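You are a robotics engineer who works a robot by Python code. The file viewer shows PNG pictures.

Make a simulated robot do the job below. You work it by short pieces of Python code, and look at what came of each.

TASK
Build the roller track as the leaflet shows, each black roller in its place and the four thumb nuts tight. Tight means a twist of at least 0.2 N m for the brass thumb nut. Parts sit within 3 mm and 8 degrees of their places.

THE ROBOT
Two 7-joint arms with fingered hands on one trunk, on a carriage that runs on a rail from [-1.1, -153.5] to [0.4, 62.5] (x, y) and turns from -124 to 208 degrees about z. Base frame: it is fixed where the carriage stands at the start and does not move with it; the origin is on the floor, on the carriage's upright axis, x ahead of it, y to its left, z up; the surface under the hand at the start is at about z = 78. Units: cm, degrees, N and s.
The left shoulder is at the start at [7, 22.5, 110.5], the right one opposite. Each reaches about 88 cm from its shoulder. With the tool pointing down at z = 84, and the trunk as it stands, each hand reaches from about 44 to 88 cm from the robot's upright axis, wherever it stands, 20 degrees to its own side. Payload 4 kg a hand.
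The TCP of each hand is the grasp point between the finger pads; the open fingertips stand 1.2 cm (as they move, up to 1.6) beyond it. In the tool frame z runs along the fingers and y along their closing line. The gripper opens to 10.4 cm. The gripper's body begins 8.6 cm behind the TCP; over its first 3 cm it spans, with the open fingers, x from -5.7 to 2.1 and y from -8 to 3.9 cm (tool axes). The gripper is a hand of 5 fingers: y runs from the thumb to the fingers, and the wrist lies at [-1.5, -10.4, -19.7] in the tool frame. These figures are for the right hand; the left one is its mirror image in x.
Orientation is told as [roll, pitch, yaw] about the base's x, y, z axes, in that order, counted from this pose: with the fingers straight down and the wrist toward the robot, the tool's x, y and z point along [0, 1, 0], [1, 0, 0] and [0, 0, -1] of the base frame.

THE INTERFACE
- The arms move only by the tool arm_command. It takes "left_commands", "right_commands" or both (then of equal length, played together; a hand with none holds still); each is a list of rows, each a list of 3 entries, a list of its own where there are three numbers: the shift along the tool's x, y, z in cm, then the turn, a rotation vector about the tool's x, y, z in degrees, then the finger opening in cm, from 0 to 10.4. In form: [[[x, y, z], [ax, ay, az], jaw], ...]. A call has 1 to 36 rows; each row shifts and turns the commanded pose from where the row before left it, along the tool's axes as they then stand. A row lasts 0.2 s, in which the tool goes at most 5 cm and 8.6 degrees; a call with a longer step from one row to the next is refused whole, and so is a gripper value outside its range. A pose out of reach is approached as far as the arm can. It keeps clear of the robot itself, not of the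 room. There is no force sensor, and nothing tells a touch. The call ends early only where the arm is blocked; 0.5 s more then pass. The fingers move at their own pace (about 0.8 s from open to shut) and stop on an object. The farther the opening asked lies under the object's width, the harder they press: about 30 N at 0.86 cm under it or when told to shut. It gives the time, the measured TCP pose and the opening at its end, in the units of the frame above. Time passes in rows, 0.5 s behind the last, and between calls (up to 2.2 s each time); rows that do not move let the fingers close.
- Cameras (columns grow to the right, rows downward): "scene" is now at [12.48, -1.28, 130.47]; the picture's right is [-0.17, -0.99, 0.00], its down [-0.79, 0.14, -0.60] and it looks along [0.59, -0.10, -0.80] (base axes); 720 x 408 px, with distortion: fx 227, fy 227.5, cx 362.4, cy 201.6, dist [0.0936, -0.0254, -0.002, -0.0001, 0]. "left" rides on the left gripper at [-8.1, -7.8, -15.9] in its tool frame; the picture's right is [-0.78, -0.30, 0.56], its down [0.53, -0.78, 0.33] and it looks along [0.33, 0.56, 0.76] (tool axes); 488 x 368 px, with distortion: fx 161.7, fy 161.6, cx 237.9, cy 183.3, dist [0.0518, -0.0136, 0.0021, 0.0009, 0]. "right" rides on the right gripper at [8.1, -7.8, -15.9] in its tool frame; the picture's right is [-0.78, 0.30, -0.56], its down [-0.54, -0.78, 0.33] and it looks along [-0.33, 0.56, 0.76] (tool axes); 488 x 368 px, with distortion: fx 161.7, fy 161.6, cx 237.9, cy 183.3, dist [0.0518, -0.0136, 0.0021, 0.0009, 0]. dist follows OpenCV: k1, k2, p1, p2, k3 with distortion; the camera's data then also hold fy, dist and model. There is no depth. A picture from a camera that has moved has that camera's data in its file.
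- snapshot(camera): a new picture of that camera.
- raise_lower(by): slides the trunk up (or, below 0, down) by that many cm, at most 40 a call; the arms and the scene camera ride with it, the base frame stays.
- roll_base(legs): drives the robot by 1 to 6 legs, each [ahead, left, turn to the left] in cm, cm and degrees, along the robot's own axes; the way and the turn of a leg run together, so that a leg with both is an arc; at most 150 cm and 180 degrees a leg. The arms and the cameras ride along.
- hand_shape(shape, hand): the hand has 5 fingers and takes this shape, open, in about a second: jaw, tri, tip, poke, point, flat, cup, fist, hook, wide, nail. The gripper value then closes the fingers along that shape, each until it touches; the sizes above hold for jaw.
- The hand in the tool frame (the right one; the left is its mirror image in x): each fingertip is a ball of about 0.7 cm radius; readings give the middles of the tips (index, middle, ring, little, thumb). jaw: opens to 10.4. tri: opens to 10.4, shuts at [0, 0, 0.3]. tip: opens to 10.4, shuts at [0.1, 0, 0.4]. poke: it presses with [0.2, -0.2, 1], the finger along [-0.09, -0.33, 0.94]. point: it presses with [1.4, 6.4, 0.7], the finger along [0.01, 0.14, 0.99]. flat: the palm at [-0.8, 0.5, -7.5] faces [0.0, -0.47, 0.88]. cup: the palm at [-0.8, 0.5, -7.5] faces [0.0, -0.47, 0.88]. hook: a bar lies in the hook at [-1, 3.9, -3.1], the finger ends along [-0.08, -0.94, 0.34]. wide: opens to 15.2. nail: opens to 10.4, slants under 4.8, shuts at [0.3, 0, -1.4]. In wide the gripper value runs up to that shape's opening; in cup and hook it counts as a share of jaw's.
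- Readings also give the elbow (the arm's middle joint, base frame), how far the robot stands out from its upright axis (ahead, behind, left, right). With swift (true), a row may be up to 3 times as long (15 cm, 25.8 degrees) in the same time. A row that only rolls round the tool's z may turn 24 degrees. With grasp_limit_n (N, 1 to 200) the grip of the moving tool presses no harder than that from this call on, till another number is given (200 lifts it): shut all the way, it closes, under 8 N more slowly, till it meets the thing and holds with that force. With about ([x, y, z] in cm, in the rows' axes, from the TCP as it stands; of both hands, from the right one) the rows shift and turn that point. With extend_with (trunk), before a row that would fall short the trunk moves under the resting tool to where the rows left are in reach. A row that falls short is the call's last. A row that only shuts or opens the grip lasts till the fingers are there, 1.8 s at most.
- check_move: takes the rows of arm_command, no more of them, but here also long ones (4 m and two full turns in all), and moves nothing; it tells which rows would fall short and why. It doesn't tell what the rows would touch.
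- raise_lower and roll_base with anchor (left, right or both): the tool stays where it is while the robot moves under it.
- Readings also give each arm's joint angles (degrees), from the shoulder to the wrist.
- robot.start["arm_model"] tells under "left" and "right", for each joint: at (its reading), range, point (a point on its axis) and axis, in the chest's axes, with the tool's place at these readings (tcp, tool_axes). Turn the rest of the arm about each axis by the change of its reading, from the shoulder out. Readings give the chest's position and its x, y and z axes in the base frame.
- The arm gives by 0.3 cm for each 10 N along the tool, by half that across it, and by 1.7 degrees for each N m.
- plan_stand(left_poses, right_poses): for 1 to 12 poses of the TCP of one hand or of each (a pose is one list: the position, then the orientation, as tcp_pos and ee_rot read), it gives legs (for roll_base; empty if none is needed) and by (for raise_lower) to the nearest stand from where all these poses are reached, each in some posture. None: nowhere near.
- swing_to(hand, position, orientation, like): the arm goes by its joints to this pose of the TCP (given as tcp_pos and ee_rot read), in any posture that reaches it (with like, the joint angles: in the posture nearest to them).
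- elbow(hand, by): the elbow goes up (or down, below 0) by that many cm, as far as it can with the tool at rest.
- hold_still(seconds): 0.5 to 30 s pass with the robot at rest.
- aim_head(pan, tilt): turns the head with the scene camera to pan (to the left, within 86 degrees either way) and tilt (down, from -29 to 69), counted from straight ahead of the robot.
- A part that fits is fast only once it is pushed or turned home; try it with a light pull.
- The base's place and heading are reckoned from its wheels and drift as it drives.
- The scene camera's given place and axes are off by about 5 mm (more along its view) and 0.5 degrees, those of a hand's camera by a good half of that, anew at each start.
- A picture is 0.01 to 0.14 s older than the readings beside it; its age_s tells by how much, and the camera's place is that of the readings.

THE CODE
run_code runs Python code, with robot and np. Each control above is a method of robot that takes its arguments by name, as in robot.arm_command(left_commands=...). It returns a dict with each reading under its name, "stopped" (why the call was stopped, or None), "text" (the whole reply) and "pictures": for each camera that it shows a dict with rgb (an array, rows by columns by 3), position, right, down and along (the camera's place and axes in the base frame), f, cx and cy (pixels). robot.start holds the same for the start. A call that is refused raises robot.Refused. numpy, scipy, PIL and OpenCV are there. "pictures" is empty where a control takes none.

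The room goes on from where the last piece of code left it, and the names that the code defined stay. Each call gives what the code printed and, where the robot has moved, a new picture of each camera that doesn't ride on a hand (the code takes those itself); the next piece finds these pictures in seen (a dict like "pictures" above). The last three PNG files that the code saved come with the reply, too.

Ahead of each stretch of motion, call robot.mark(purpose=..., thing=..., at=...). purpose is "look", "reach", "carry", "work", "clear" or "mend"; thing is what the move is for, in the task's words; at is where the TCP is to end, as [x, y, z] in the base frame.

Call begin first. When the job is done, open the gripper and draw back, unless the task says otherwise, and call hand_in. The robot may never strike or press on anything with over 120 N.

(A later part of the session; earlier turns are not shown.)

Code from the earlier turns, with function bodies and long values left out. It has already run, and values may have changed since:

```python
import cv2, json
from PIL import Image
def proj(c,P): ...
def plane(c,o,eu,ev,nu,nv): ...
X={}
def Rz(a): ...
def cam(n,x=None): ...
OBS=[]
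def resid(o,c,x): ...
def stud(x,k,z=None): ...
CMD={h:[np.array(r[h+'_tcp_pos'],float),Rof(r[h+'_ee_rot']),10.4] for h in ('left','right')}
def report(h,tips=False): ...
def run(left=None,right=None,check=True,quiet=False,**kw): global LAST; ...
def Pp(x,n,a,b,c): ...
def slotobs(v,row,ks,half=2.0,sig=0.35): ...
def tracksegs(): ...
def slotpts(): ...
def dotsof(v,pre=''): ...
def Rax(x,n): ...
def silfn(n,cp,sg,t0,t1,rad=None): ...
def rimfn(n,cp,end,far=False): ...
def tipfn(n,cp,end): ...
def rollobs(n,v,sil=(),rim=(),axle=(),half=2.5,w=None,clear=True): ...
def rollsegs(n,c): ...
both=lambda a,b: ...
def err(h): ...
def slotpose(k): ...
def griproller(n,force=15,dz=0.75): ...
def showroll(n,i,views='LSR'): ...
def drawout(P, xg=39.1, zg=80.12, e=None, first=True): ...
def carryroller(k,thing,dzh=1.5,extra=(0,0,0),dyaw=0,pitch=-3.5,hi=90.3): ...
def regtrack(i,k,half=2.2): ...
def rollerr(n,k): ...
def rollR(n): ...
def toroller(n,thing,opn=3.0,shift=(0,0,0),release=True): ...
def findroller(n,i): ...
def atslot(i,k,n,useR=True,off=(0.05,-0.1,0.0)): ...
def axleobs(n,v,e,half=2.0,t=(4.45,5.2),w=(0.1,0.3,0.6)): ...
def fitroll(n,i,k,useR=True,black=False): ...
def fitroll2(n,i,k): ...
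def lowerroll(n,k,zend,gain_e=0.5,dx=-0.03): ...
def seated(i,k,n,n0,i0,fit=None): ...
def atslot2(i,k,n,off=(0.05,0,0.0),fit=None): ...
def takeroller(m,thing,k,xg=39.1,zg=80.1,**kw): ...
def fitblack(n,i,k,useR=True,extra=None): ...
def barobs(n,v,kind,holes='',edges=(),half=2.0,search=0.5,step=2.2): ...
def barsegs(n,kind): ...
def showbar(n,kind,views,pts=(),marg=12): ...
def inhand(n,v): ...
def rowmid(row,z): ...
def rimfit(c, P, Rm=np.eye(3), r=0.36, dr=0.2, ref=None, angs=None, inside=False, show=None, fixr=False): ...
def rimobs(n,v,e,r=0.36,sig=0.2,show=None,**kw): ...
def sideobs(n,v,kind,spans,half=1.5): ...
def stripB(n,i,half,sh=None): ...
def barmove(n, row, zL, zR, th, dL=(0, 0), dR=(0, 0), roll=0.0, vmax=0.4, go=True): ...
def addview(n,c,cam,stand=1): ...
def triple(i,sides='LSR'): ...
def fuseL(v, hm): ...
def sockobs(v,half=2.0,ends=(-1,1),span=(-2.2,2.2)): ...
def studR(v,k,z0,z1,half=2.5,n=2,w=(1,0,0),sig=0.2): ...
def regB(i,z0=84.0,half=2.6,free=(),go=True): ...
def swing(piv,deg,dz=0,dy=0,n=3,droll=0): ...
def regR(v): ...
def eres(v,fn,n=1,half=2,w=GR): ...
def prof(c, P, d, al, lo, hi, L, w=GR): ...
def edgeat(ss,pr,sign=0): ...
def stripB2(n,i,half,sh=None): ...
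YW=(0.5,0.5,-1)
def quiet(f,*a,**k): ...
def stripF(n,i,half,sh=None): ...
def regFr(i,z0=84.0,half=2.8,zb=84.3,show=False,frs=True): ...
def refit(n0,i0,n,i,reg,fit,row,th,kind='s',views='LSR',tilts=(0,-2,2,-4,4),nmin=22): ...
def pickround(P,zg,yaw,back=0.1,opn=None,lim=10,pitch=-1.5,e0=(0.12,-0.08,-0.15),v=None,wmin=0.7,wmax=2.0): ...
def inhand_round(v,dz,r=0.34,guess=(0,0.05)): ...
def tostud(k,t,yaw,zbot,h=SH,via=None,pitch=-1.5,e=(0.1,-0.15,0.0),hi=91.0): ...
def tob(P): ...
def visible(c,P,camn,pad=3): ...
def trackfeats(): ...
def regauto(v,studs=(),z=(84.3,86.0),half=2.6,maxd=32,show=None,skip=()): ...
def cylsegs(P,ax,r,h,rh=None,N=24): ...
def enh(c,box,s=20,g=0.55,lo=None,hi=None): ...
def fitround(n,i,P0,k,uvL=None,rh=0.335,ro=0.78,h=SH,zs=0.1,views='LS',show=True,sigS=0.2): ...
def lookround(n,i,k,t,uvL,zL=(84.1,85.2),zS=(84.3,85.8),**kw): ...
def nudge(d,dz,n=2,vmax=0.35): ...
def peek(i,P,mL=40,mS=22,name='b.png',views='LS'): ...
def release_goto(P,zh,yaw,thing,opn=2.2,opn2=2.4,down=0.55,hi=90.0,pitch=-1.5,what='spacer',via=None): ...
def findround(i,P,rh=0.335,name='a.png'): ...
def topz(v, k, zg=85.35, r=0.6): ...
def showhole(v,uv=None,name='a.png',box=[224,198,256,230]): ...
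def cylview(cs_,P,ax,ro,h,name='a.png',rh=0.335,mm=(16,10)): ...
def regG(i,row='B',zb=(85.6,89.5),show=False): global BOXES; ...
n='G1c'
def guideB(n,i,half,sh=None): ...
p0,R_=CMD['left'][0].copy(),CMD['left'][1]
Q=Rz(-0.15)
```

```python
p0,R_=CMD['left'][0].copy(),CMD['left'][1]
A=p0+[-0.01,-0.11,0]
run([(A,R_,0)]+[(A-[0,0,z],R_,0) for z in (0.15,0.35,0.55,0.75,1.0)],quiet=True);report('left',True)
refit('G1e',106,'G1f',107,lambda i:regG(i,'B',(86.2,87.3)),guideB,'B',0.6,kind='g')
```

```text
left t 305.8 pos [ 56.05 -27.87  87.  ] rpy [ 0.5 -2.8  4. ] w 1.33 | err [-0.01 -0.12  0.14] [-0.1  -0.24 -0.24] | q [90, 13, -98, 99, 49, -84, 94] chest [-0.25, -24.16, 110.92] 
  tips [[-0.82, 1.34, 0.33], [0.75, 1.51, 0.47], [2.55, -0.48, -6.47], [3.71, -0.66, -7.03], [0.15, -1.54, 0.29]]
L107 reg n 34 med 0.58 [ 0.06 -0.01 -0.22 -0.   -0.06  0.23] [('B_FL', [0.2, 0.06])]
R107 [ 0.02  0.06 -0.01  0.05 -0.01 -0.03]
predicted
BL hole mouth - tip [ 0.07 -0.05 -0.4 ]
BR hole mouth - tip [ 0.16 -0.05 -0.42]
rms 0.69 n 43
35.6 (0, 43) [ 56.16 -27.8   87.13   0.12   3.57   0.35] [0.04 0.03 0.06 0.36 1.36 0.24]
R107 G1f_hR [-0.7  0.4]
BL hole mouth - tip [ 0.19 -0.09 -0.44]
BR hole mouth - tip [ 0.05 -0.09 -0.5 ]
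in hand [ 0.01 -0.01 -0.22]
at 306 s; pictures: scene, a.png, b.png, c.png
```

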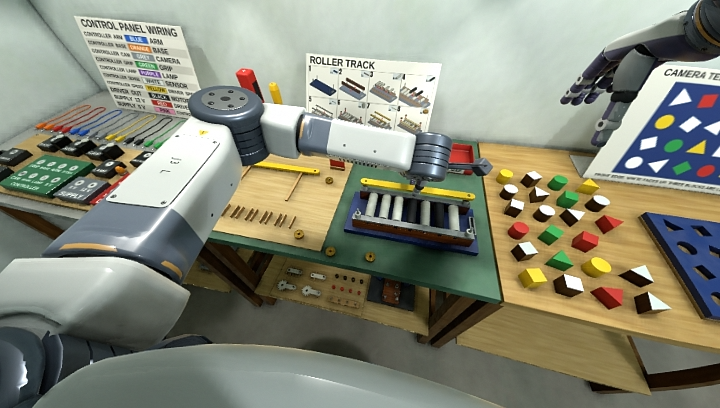

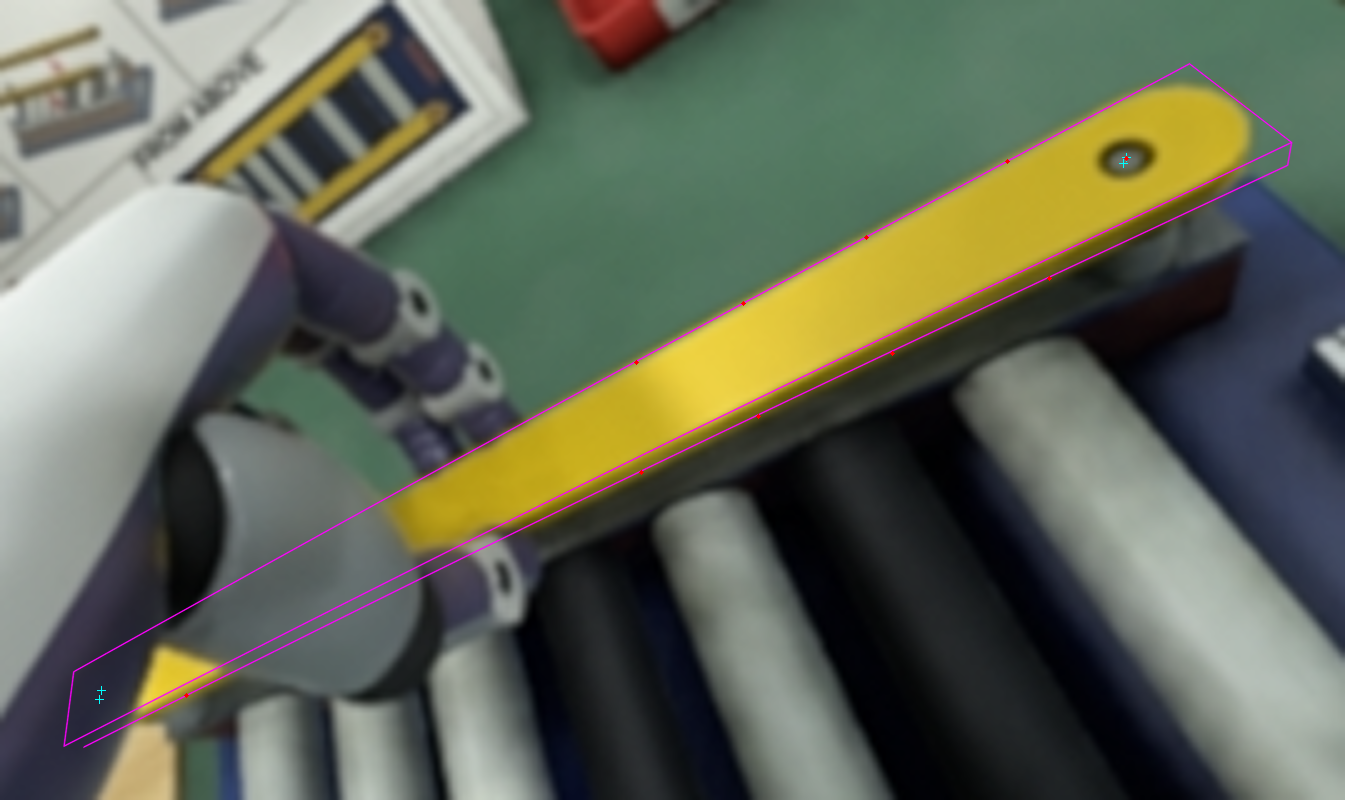

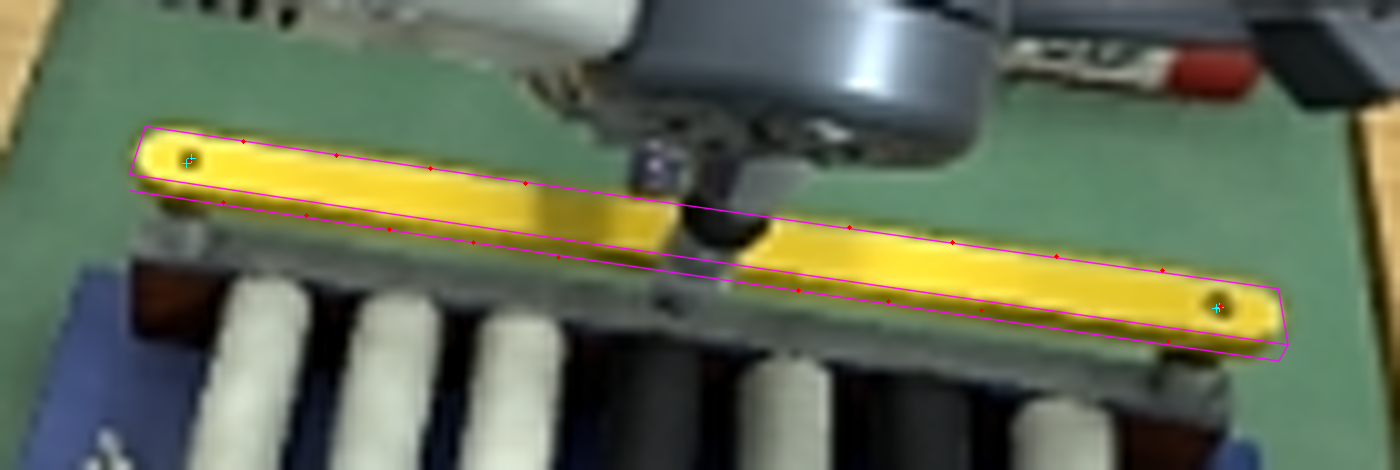

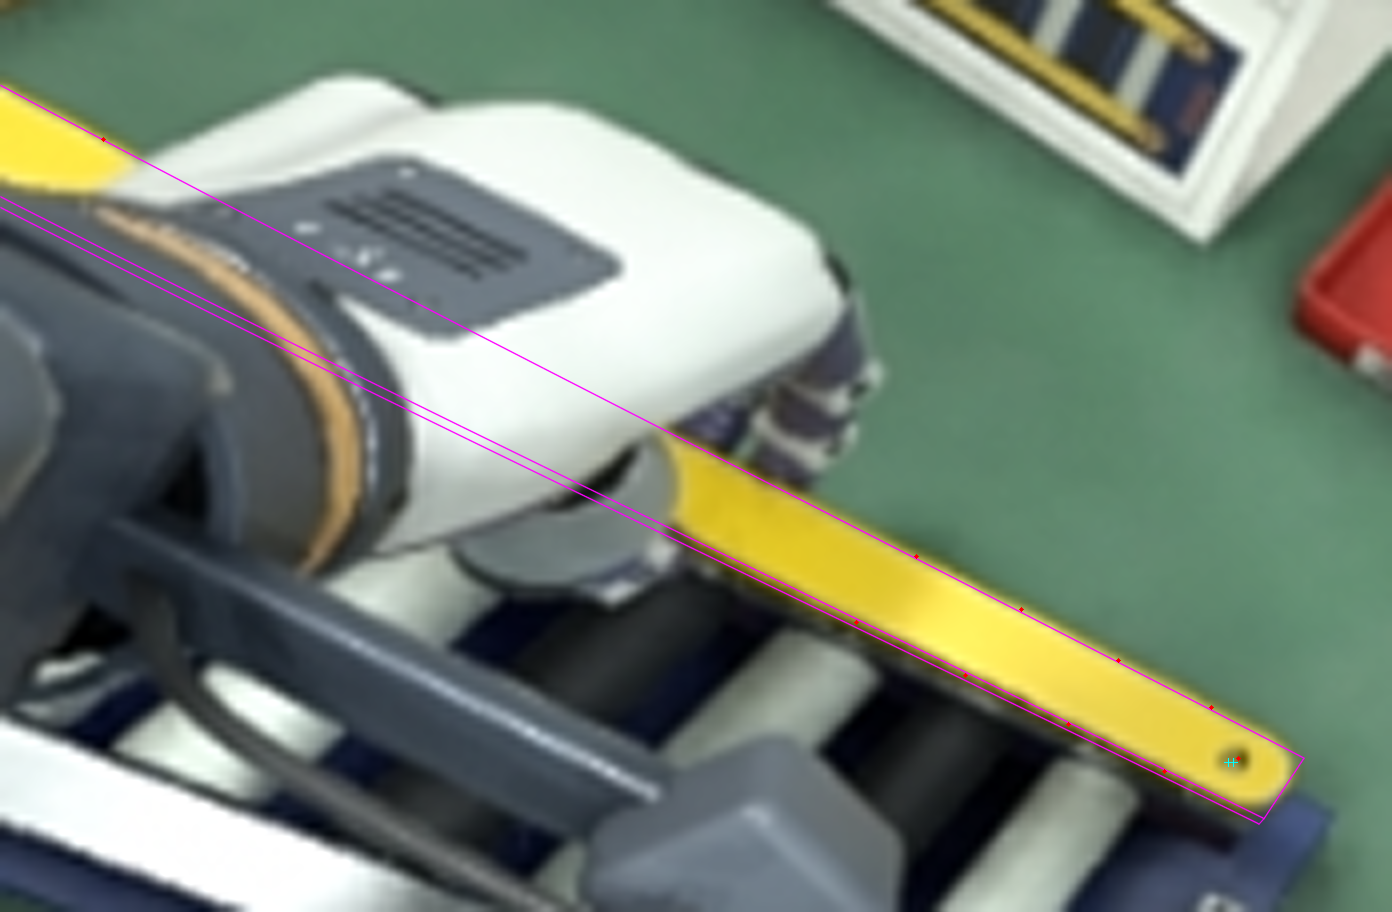

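```python
n='G1f'
def zoomholes(i,n,name='a.png'):
    ims=[]
    for v,e,m in (('L%d'%i,-1,9),('R%d'%i,-1,6),('S%d'%i,-1,5),('S%d'%i,1,5)):
        c=cam(v);P=Pp(X,n,0,e*13.48,0)
        im=plane(c,P+np.array([1.3,1.3,0]),[0,-1/140,0],[-1/140,0,0],364,364).copy()
        cv2.circle(im,(182,182),int(0.34*140),(255,0,255),1);ims.append(im)
    Image.fromarray(np.hstack(ims)).save(name)
zoomholes(107,'G1f');zoomholes(106,'G1e','b.png')
```

```text
at 306 s; pictures: a.png, b.png
```

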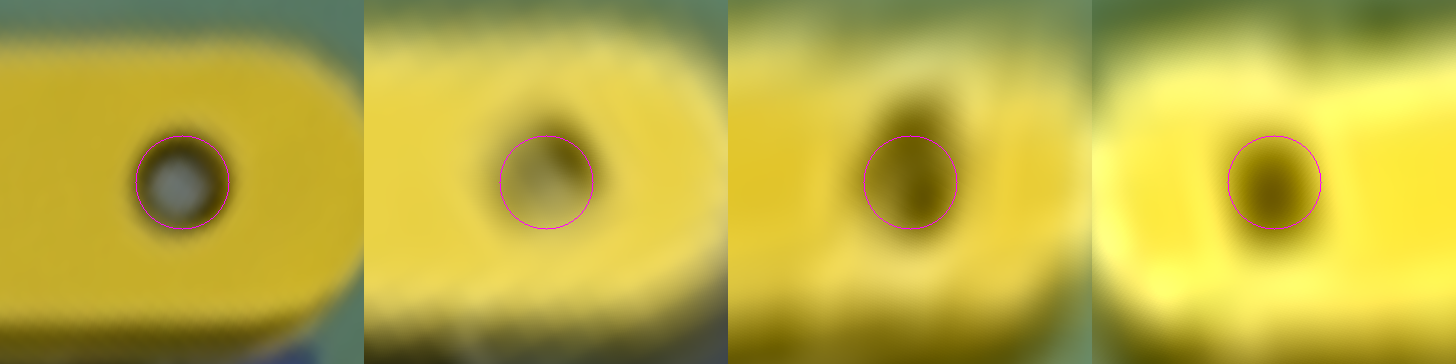

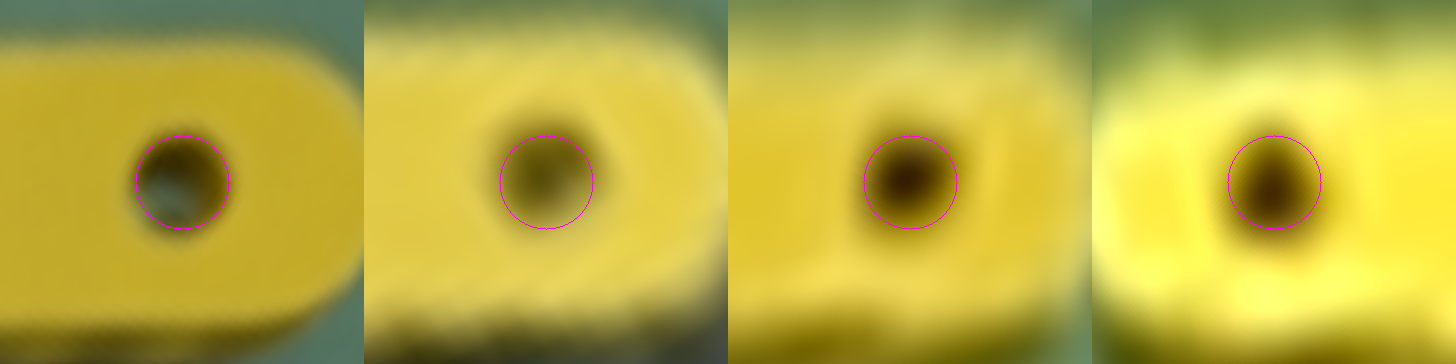

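```python
p0,R_=CMD['left'][0].copy(),CMD['left'][1]
Q=Rz(0.12);A=p0+[-0.10,0.07,0]
run([(A+[0,0,0.1],Q@R_,0),(A+[0,0,0.05],Q@R_,0),(A-[0,0,0.1],Q@R_,0)],quiet=True);report('left',True)
refit('G1f',107,'G1g',108,lambda i:regG(i,'B',(86.0,87.2)),guideB,'B',0.6,kind='g');zoomholes(108,'G1g')
```

```text
left t 306.9 pos [ 55.87 -27.8   86.7 ] rpy [ 0.6 -2.6  4. ] w 1.34 | err [-0.09 -0.12 -0.06] [-0.02 -0.04 -0.36] | q [90, 13, -98, 99, 48, -85, 94] chest [-0.21, -24.16, 110.92] 
  tips [[-0.82, 1.34, 0.33], [0.75, 1.51, 0.47], [2.55, -0.48, -6.47], [3.71, -0.66, -7.03], [-0.07, -1.55, 0.32]]
L108 reg n 32 med 0.55 [ 0.02 -0.02 -0.22 -0.01 -0.02  0.16] [('B_FL', [0.17, 0.03])]
R108 [ 0.04  0.05 -0.04  0.05 -0.01 -0.04]
predicted
BL hole mouth - tip [-0.   -0.05 -0.71]
BR hole mouth - tip [-0.17 -0.05 -0.81]
rms 0.76 n 44
35.2 (0, 44) [ 56.   -27.72  86.92   0.7    5.26   0.25] [0.04 0.03 0.06 0.34 1.31 0.23]
BL hole mouth - tip [ 0.04  0.   -0.51]
BR hole mouth - tip [-0.16  0.   -0.84]
in hand [ 0.06  0.05 -0.3 ]
at 307 s; pictures: scene, b.png, c.png, a.png
```

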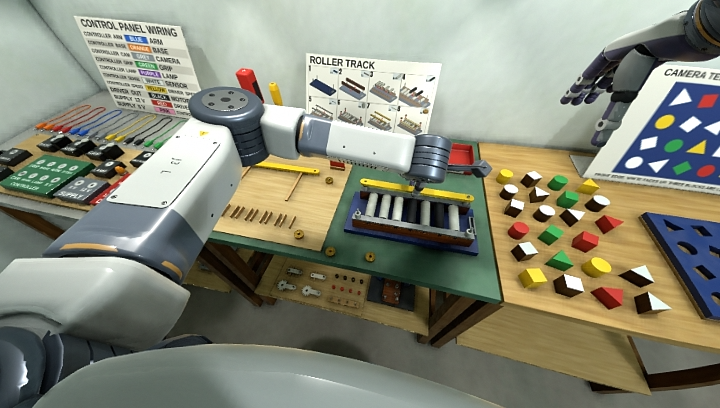

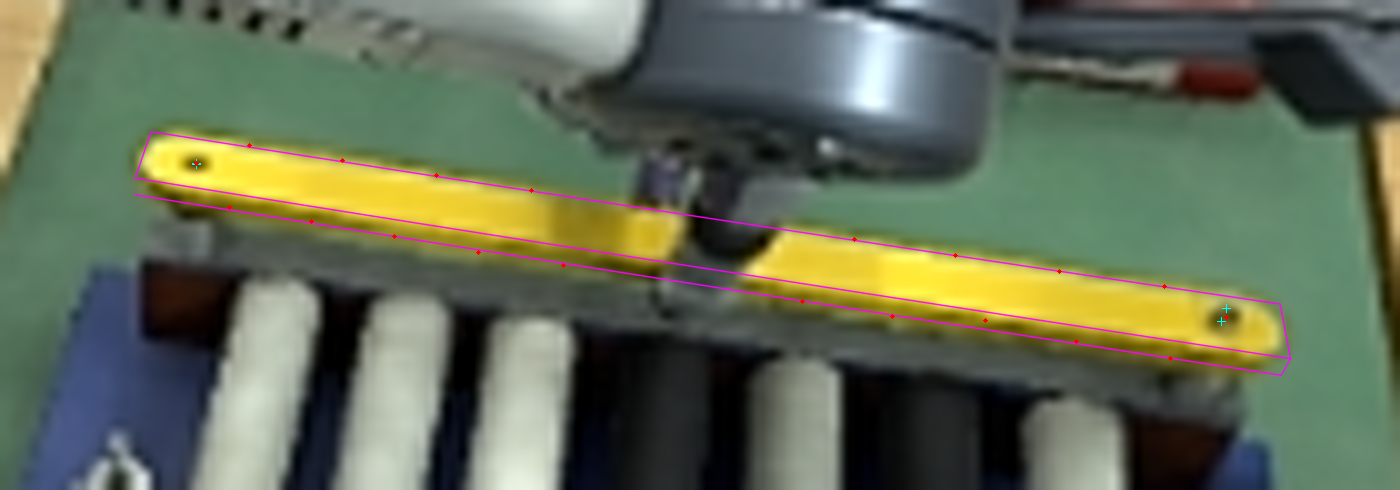

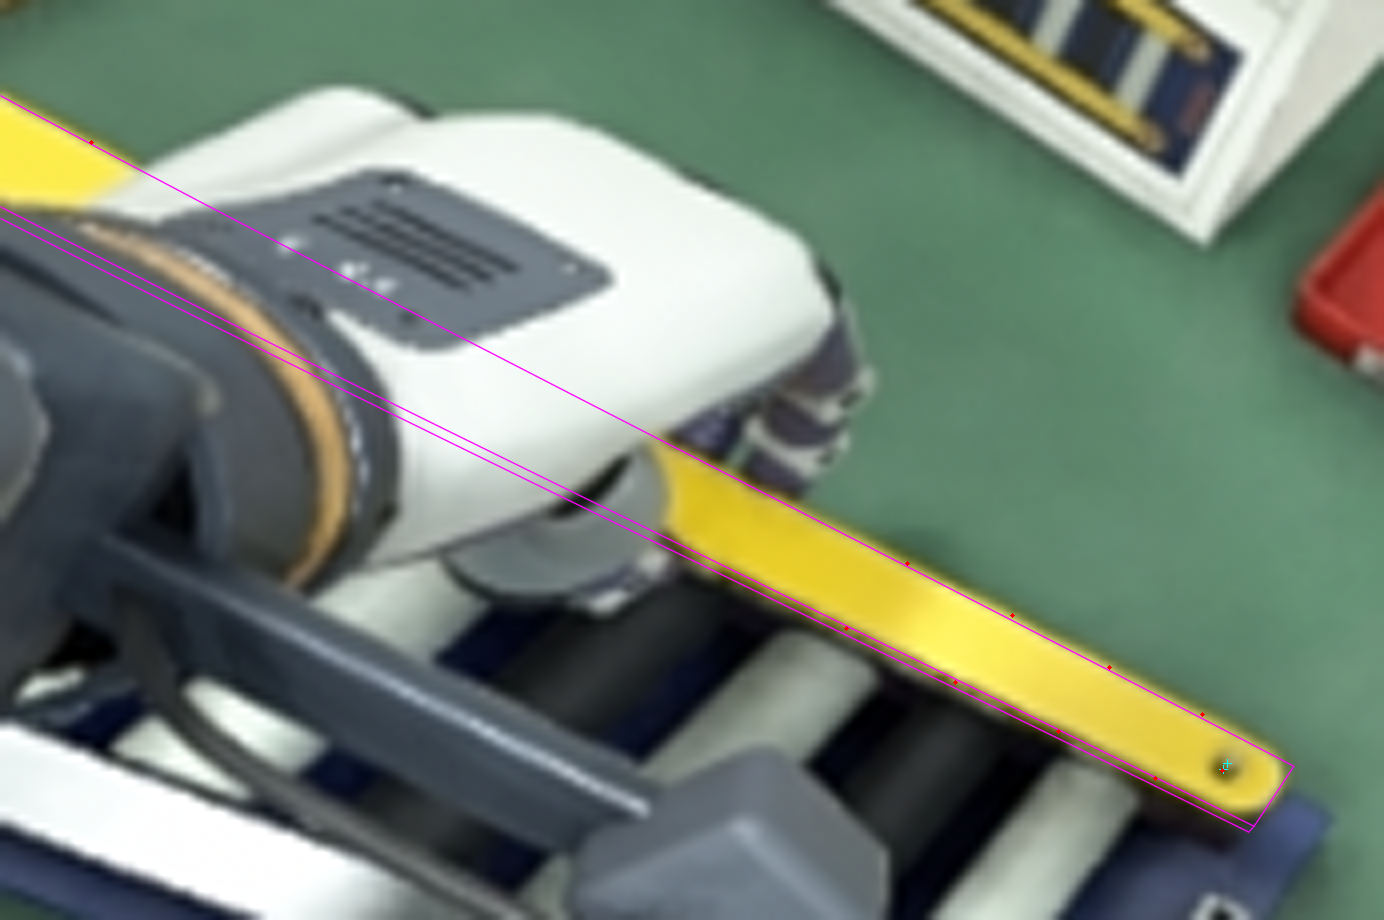

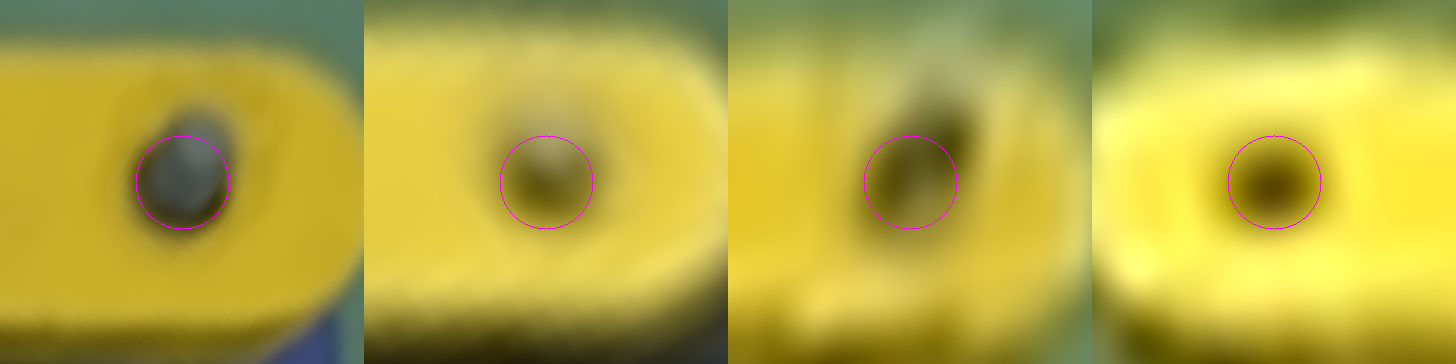

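```python
ps=swing(stud(X,'BR',86.7),0.42,dz=-0.08,n=4)
ps=[(p+[0.02,0,0],R,j) for p,R,j in ps]
run(ps,quiet=True);report('left',True)
refit('G1g',108,'G1h',109,lambda i:regG(i,'B',(86.0,87.2)),guideB,'B',0.6,kind='g');zoomholes(109,'G1h')
```

```text
left t 307.8 pos [ 55.85 -27.79  86.68] rpy [ 0.7 -2.7  4.5] w 1.43 | err [-0.03 -0.11 -0.  ] [ 0.09 -0.13 -0.27] | q [90, 13, -98, 99, 48, -85, 95] chest [-0.08, -24.3, 110.88] 
  tips [[-0.94, 1.34, 0.3], [0.93, 1.49, 0.39], [2.55, -0.48, -6.47], [3.71, -0.66, -7.03], [-0.07, -1.55, 0.32]]
L109 reg n 26 med 0.64 [ 0.07  0.05 -0.16 -0.   -0.02  0.15] [('B_FL', [0.09, 0.05])]
R109 [-0.03 -0.05 -0.04 -0.02  0.02 -0.04]
predicted
BL hole mouth - tip [-0.05 -0.05 -0.48]
BR hole mouth - tip [-0.02 -0.05 -0.87]
rms 0.72 n 44
35.3 (0, 44) [ 56.   -27.75  86.93   0.61   5.9    0.19] [0.04 0.03 0.06 0.34 1.3  0.23]
BL hole mouth - tip [ 0.05 -0.03 -0.52]
BR hole mouth - tip [-0.18 -0.03 -0.81]
in hand [ 0.08  0.03 -0.31]
at 308 s; pictures: scene, b.png, c.png, a.png
```

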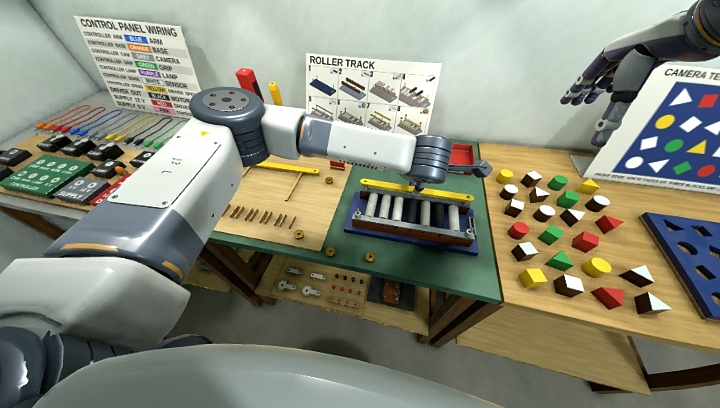

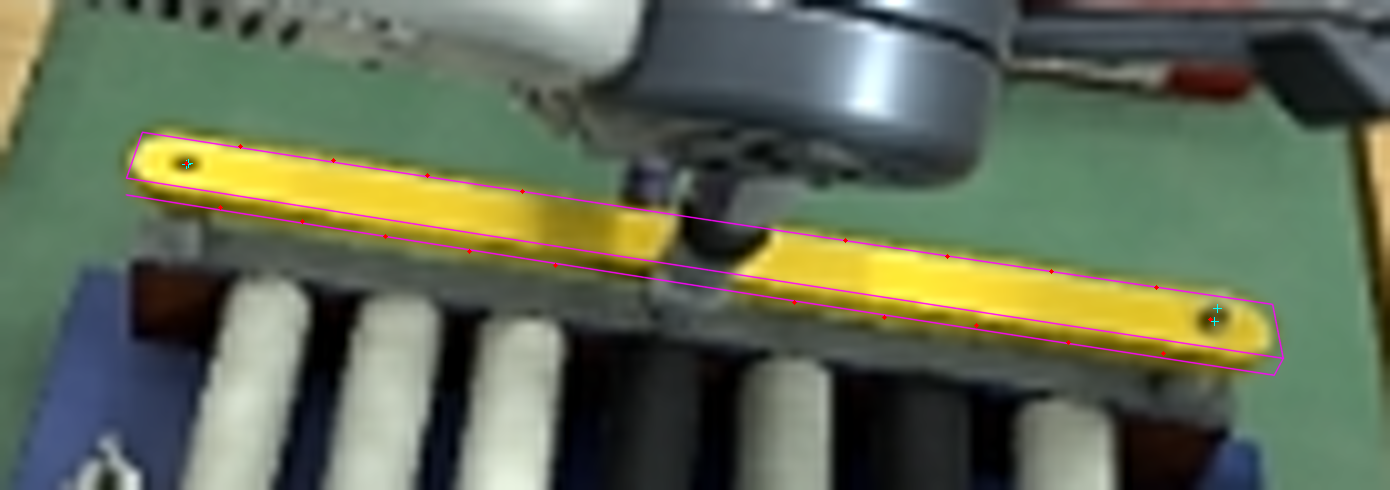

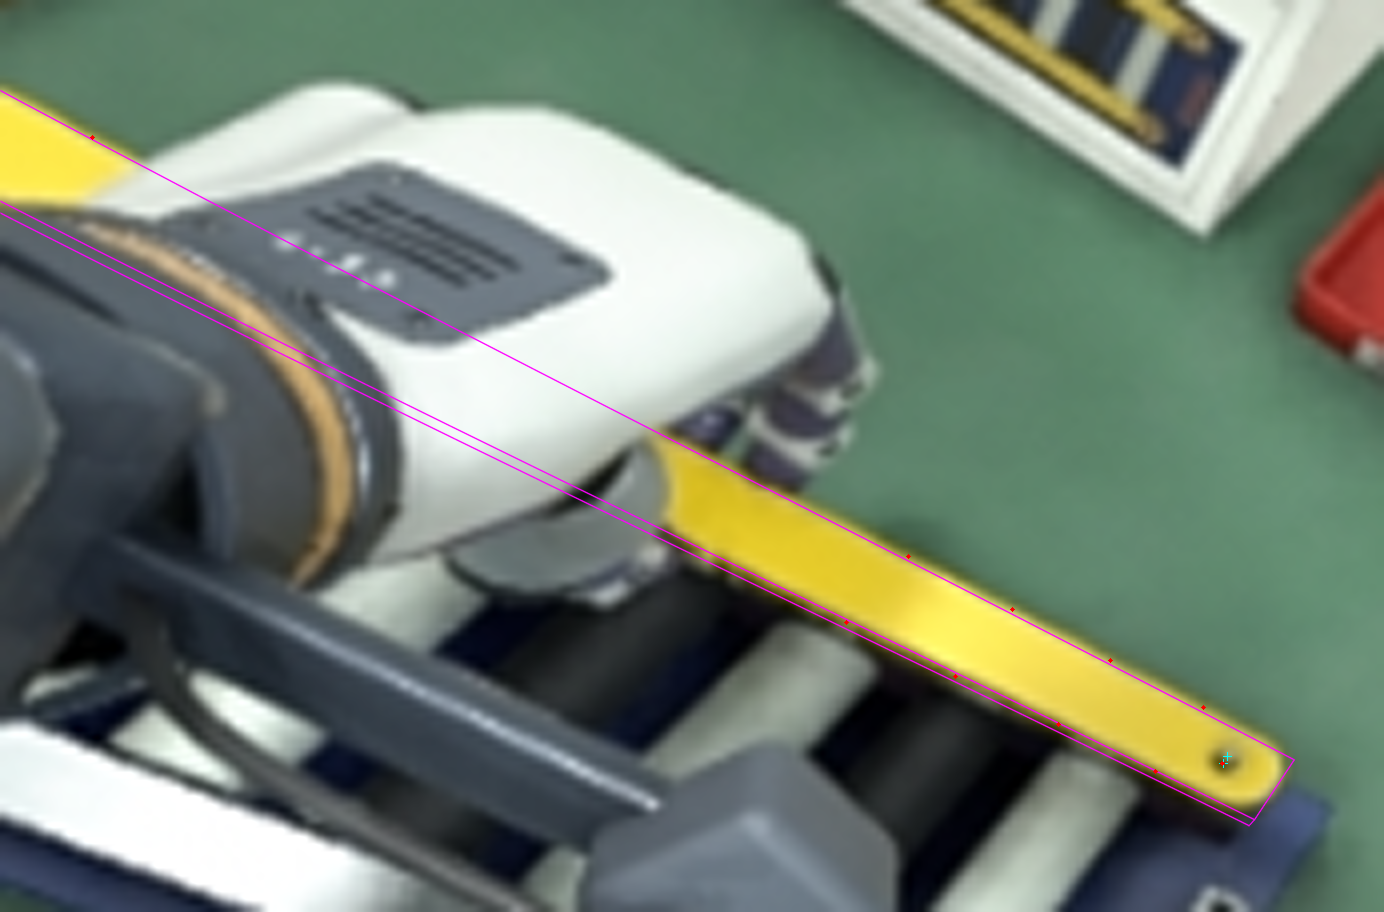

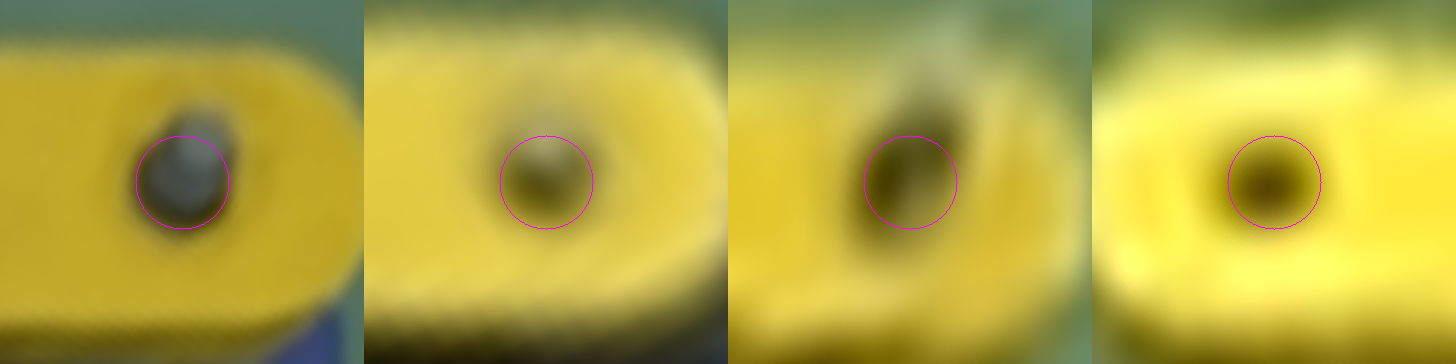

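```python
p0,R_=CMD['left'][0].copy(),CMD['left'][1]
ps=[(p0+[0.13*t,0.01*t,0.0],Rz(-0.5*t)@R_,0) for t in (0.34,0.67,1)]
ps+=[(ps[-1][0]-[0,0,0.15],ps[-1][1],0)]
run(ps,quiet=True);report('left',True)
refit('G1h',109,'G1i',110,lambda i:regG(i,'B',(86.0,87.2)),guideB,'B',0.6,kind='g');zoomholes(110,'G1i')
```

```text
left t 309.1 pos [ 55.99 -27.72  86.61] rpy [ 0.3 -2.8  4.1] w 1.44 | err [-0.02 -0.05  0.08] [-0.3  -0.26 -0.19] | q [89, 13, -98, 99, 48, -84, 95] chest [-0.13, -24.32, 110.93] 
  tips [[-0.92, 1.3, 0.43], [0.93, 1.49, 0.39], [2.55, -0.48, -6.47], [3.71, -0.66, -7.03], [-0.07, -1.55, 0.32]]
L110 reg n 26 med 0.55 [ 0.03 -0.03 -0.15 -0.01  0.    0.18] [('B_FL', [0.16, 0.02])]
R110 [ 0.07 -0.07 -0.02 -0.04 -0.05 -0.04]
predicted
BL hole mouth - tip [ 0.15  0.08 -0.74]
BR hole mouth - tip [-0.26  0.08 -0.84]
rms 0.72 n 44
36.6 (0, 44) [ 56.03 -27.76  86.74   1.58   4.94   0.49] [0.04 0.03 0.06 0.35 1.33 0.24]
BL hole mouth - tip [ 0.03 -0.03 -0.48]
BR hole mouth - tip [-0.08 -0.02 -1.23]
in hand [-0.05  0.04 -0.25]
at 309 s; pictures: scene, b.png, c.png, a.png
```

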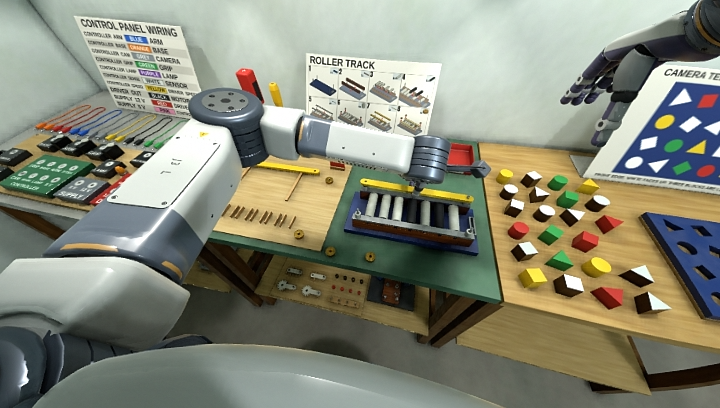

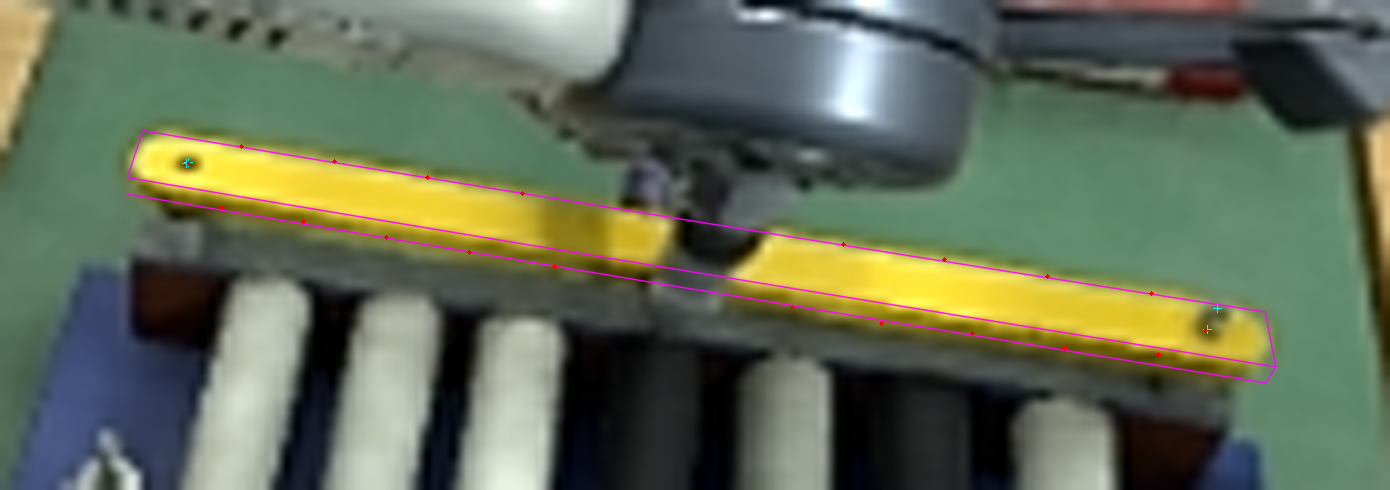

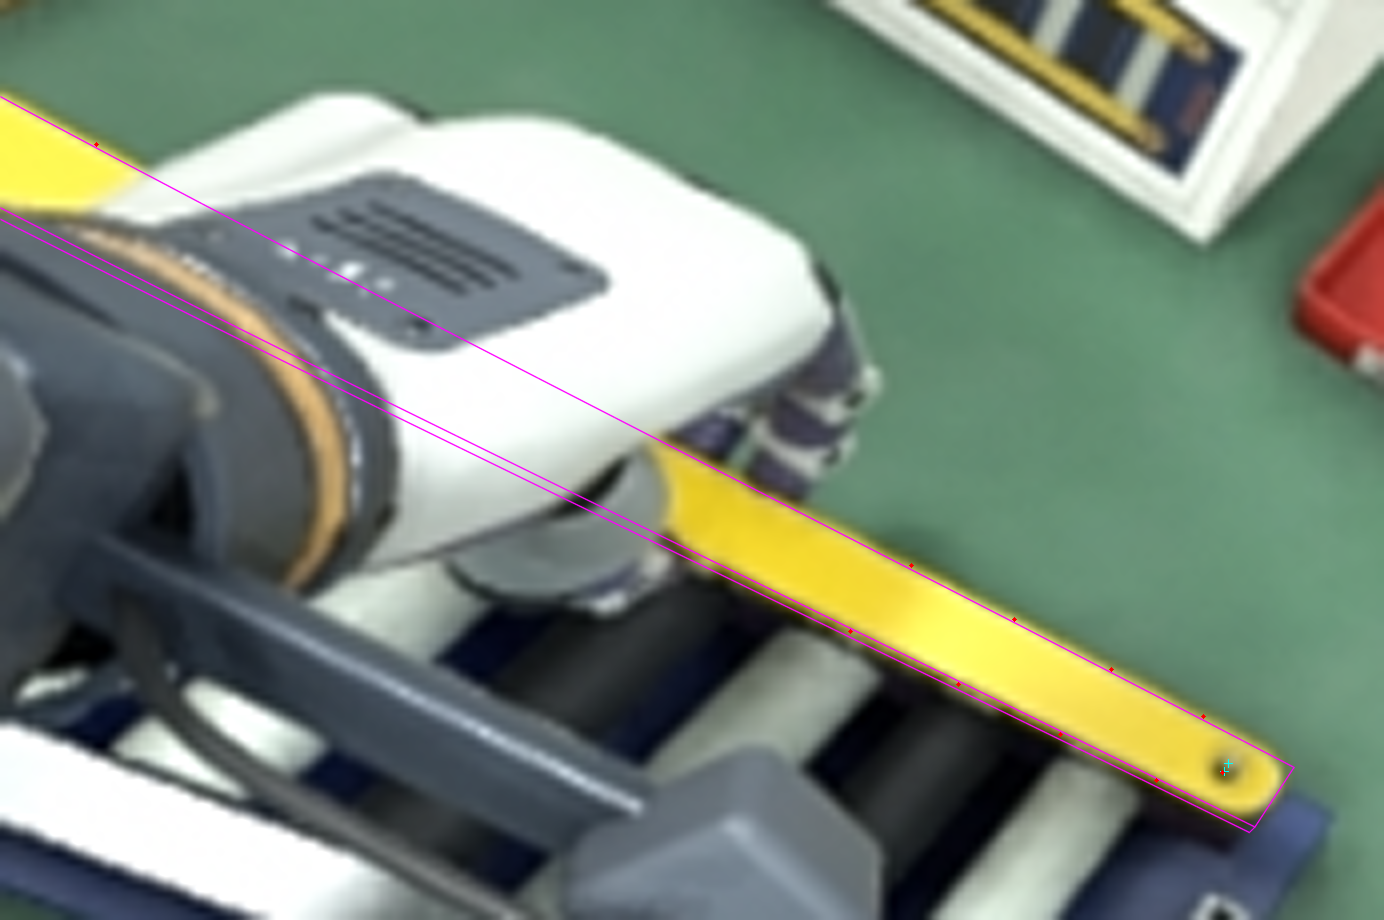

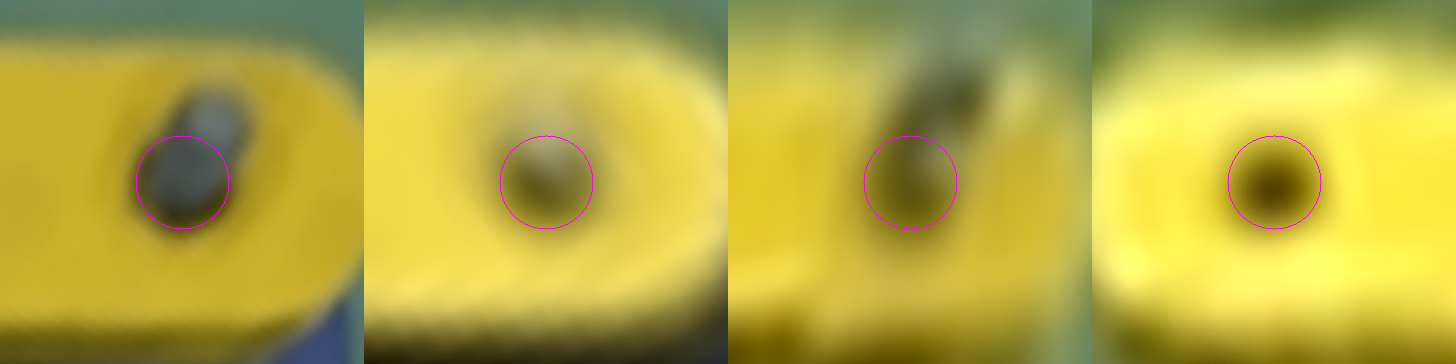

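```python
p0,R_=CMD['left'][0].copy(),CMD['left'][1]
ps=[(p0+[0.15*t,0.02*t,0.07*min(1,2*t)],Rz(-0.2*t)@R_,0) for t in (0.25,0.5,0.75,1)]
run(ps,quiet=True);report('left',True)
refit('G1i',110,'G1j',111,lambda i:regG(i,'B',(85.7,87.2)),guideB,'B',0.6,kind='g',views='S');zoomholes(111,'G1j','b.png')
```

```text
left t 310.0 pos [ 56.02 -27.81  86.52] rpy [ 0.2 -2.8  4.1] w 1.46 | err [-0.14 -0.16 -0.08] [-0.4  -0.26  0.01] | q [89, 13, -98, 99, 48, -84, 95] chest [-0.13, -24.31, 110.93] 
  tips [[-0.92, 1.3, 0.43], [0.92, 1.42, 0.32], [2.55, -0.48, -6.47], [3.71, -0.66, -7.03], [-0.07, -1.55, 0.32]]
L111 reg n 26 med 0.61 [ 0.    0.05 -0.2   0.04  0.02  0.17] [('B_FL', [0.15, 0.0])]
R111 [ 0.06 -0.07 -0.01 -0.05 -0.05 -0.04]
predicted
BL hole mouth - tip [ 0.12 -0.06 -0.53]
BR hole mouth - tip [ 0.01 -0.06 -1.26]
rms 0.65 n 44
38.2 (0, 44) [ 56.09 -27.75  86.72  -0.7    3.89   0.3 ] [0.04 0.03 0.06 0.34 1.34 0.23]
BL hole mouth - tip [ 0.12 -0.04 -1.04]
BR hole mouth - tip [-0.03 -0.04 -0.72]
in hand [-0.    0.01 -0.26]
at 310 s; pictures: scene, a.png, b.png
```

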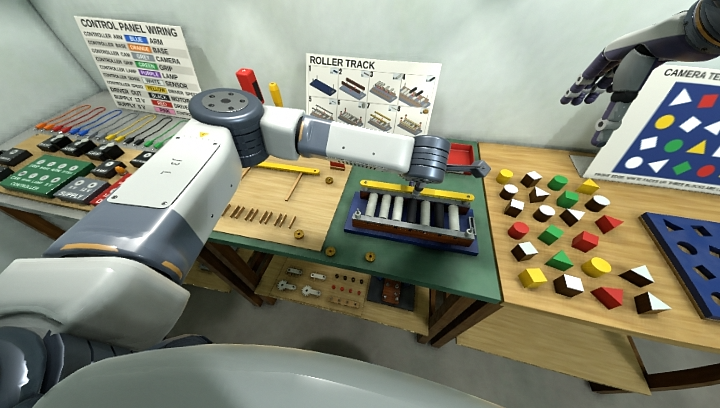

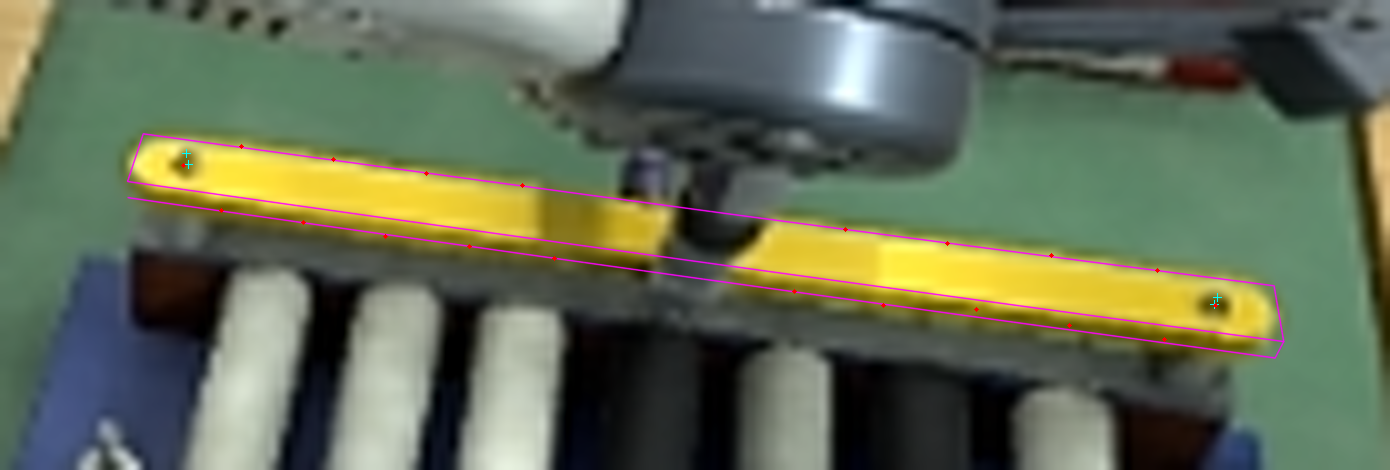

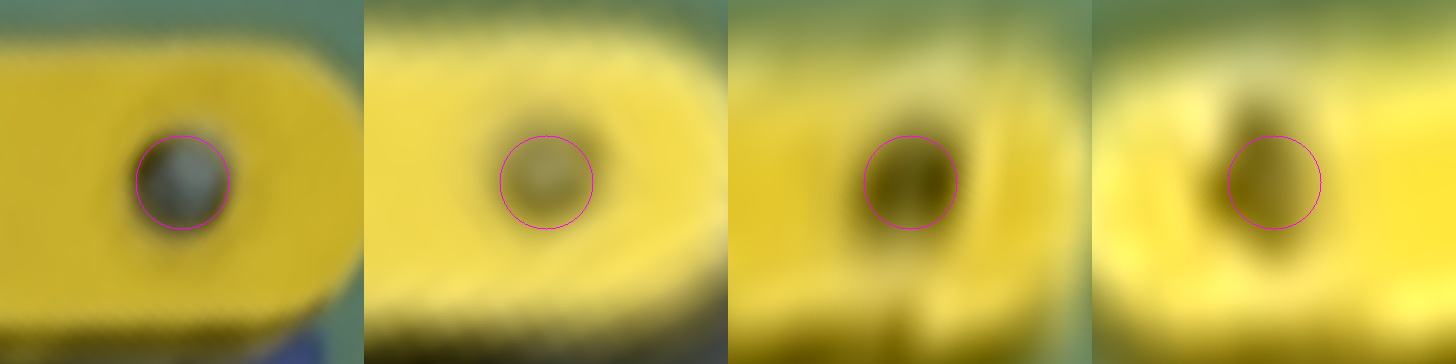

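```python
p0,R_=CMD['left'][0].copy(),CMD['left'][1]
run([(p0+[-0.04,0.01,-z],R_,0) for z in (0.2,0.45,0.68)],quiet=True);report('left',True)
refit('G1j',111,'G1k',112,lambda i:regG(i,'B',(85.5,86.4)),guideB,'B',0.6,kind='g',views='LS')
```

```text
left t 310.9 pos [ 56.06 -27.76  86.18] rpy [ 0.1 -3.   4. ] w 1.47 | err [-0.06 -0.12  0.26] [-0.49 -0.47 -0.1 ] | q [89, 13, -98, 99, 47, -84, 95] chest [-0.16, -24.31, 110.94] 
  tips [[-0.92, 1.3, 0.43], [0.92, 1.42, 0.32], [2.55, -0.48, -6.47], [3.71, -0.66, -7.03], [-0.07, -1.55, 0.32]]
L112 reg n 25 med 0.71 [ 0.06 -0.04 -0.16 -0.03 -0.01  0.16] [('B_FL', [0.16, 0.02])]
R112 [ 0.07 -0.07 -0.01 -0.05 -0.05 -0.05]
predicted
BL hole mouth - tip [ 0.18 -0.1  -1.45]
BR hole mouth - tip [-0.02 -0.1  -1.06]
rms 0.73 n 44
36.4 (0, 44) [ 56.08 -27.8   86.33   0.12   3.05   0.46] [0.04 0.03 0.06 0.36 1.37 0.23]
BL hole mouth - tip [ 0.08 -0.09 -1.24]
BR hole mouth - tip [-0.   -0.09 -1.3 ]
in hand [ 0.   -0.04 -0.25]
at 311 s; pictures: scene, a.png, b.png
```

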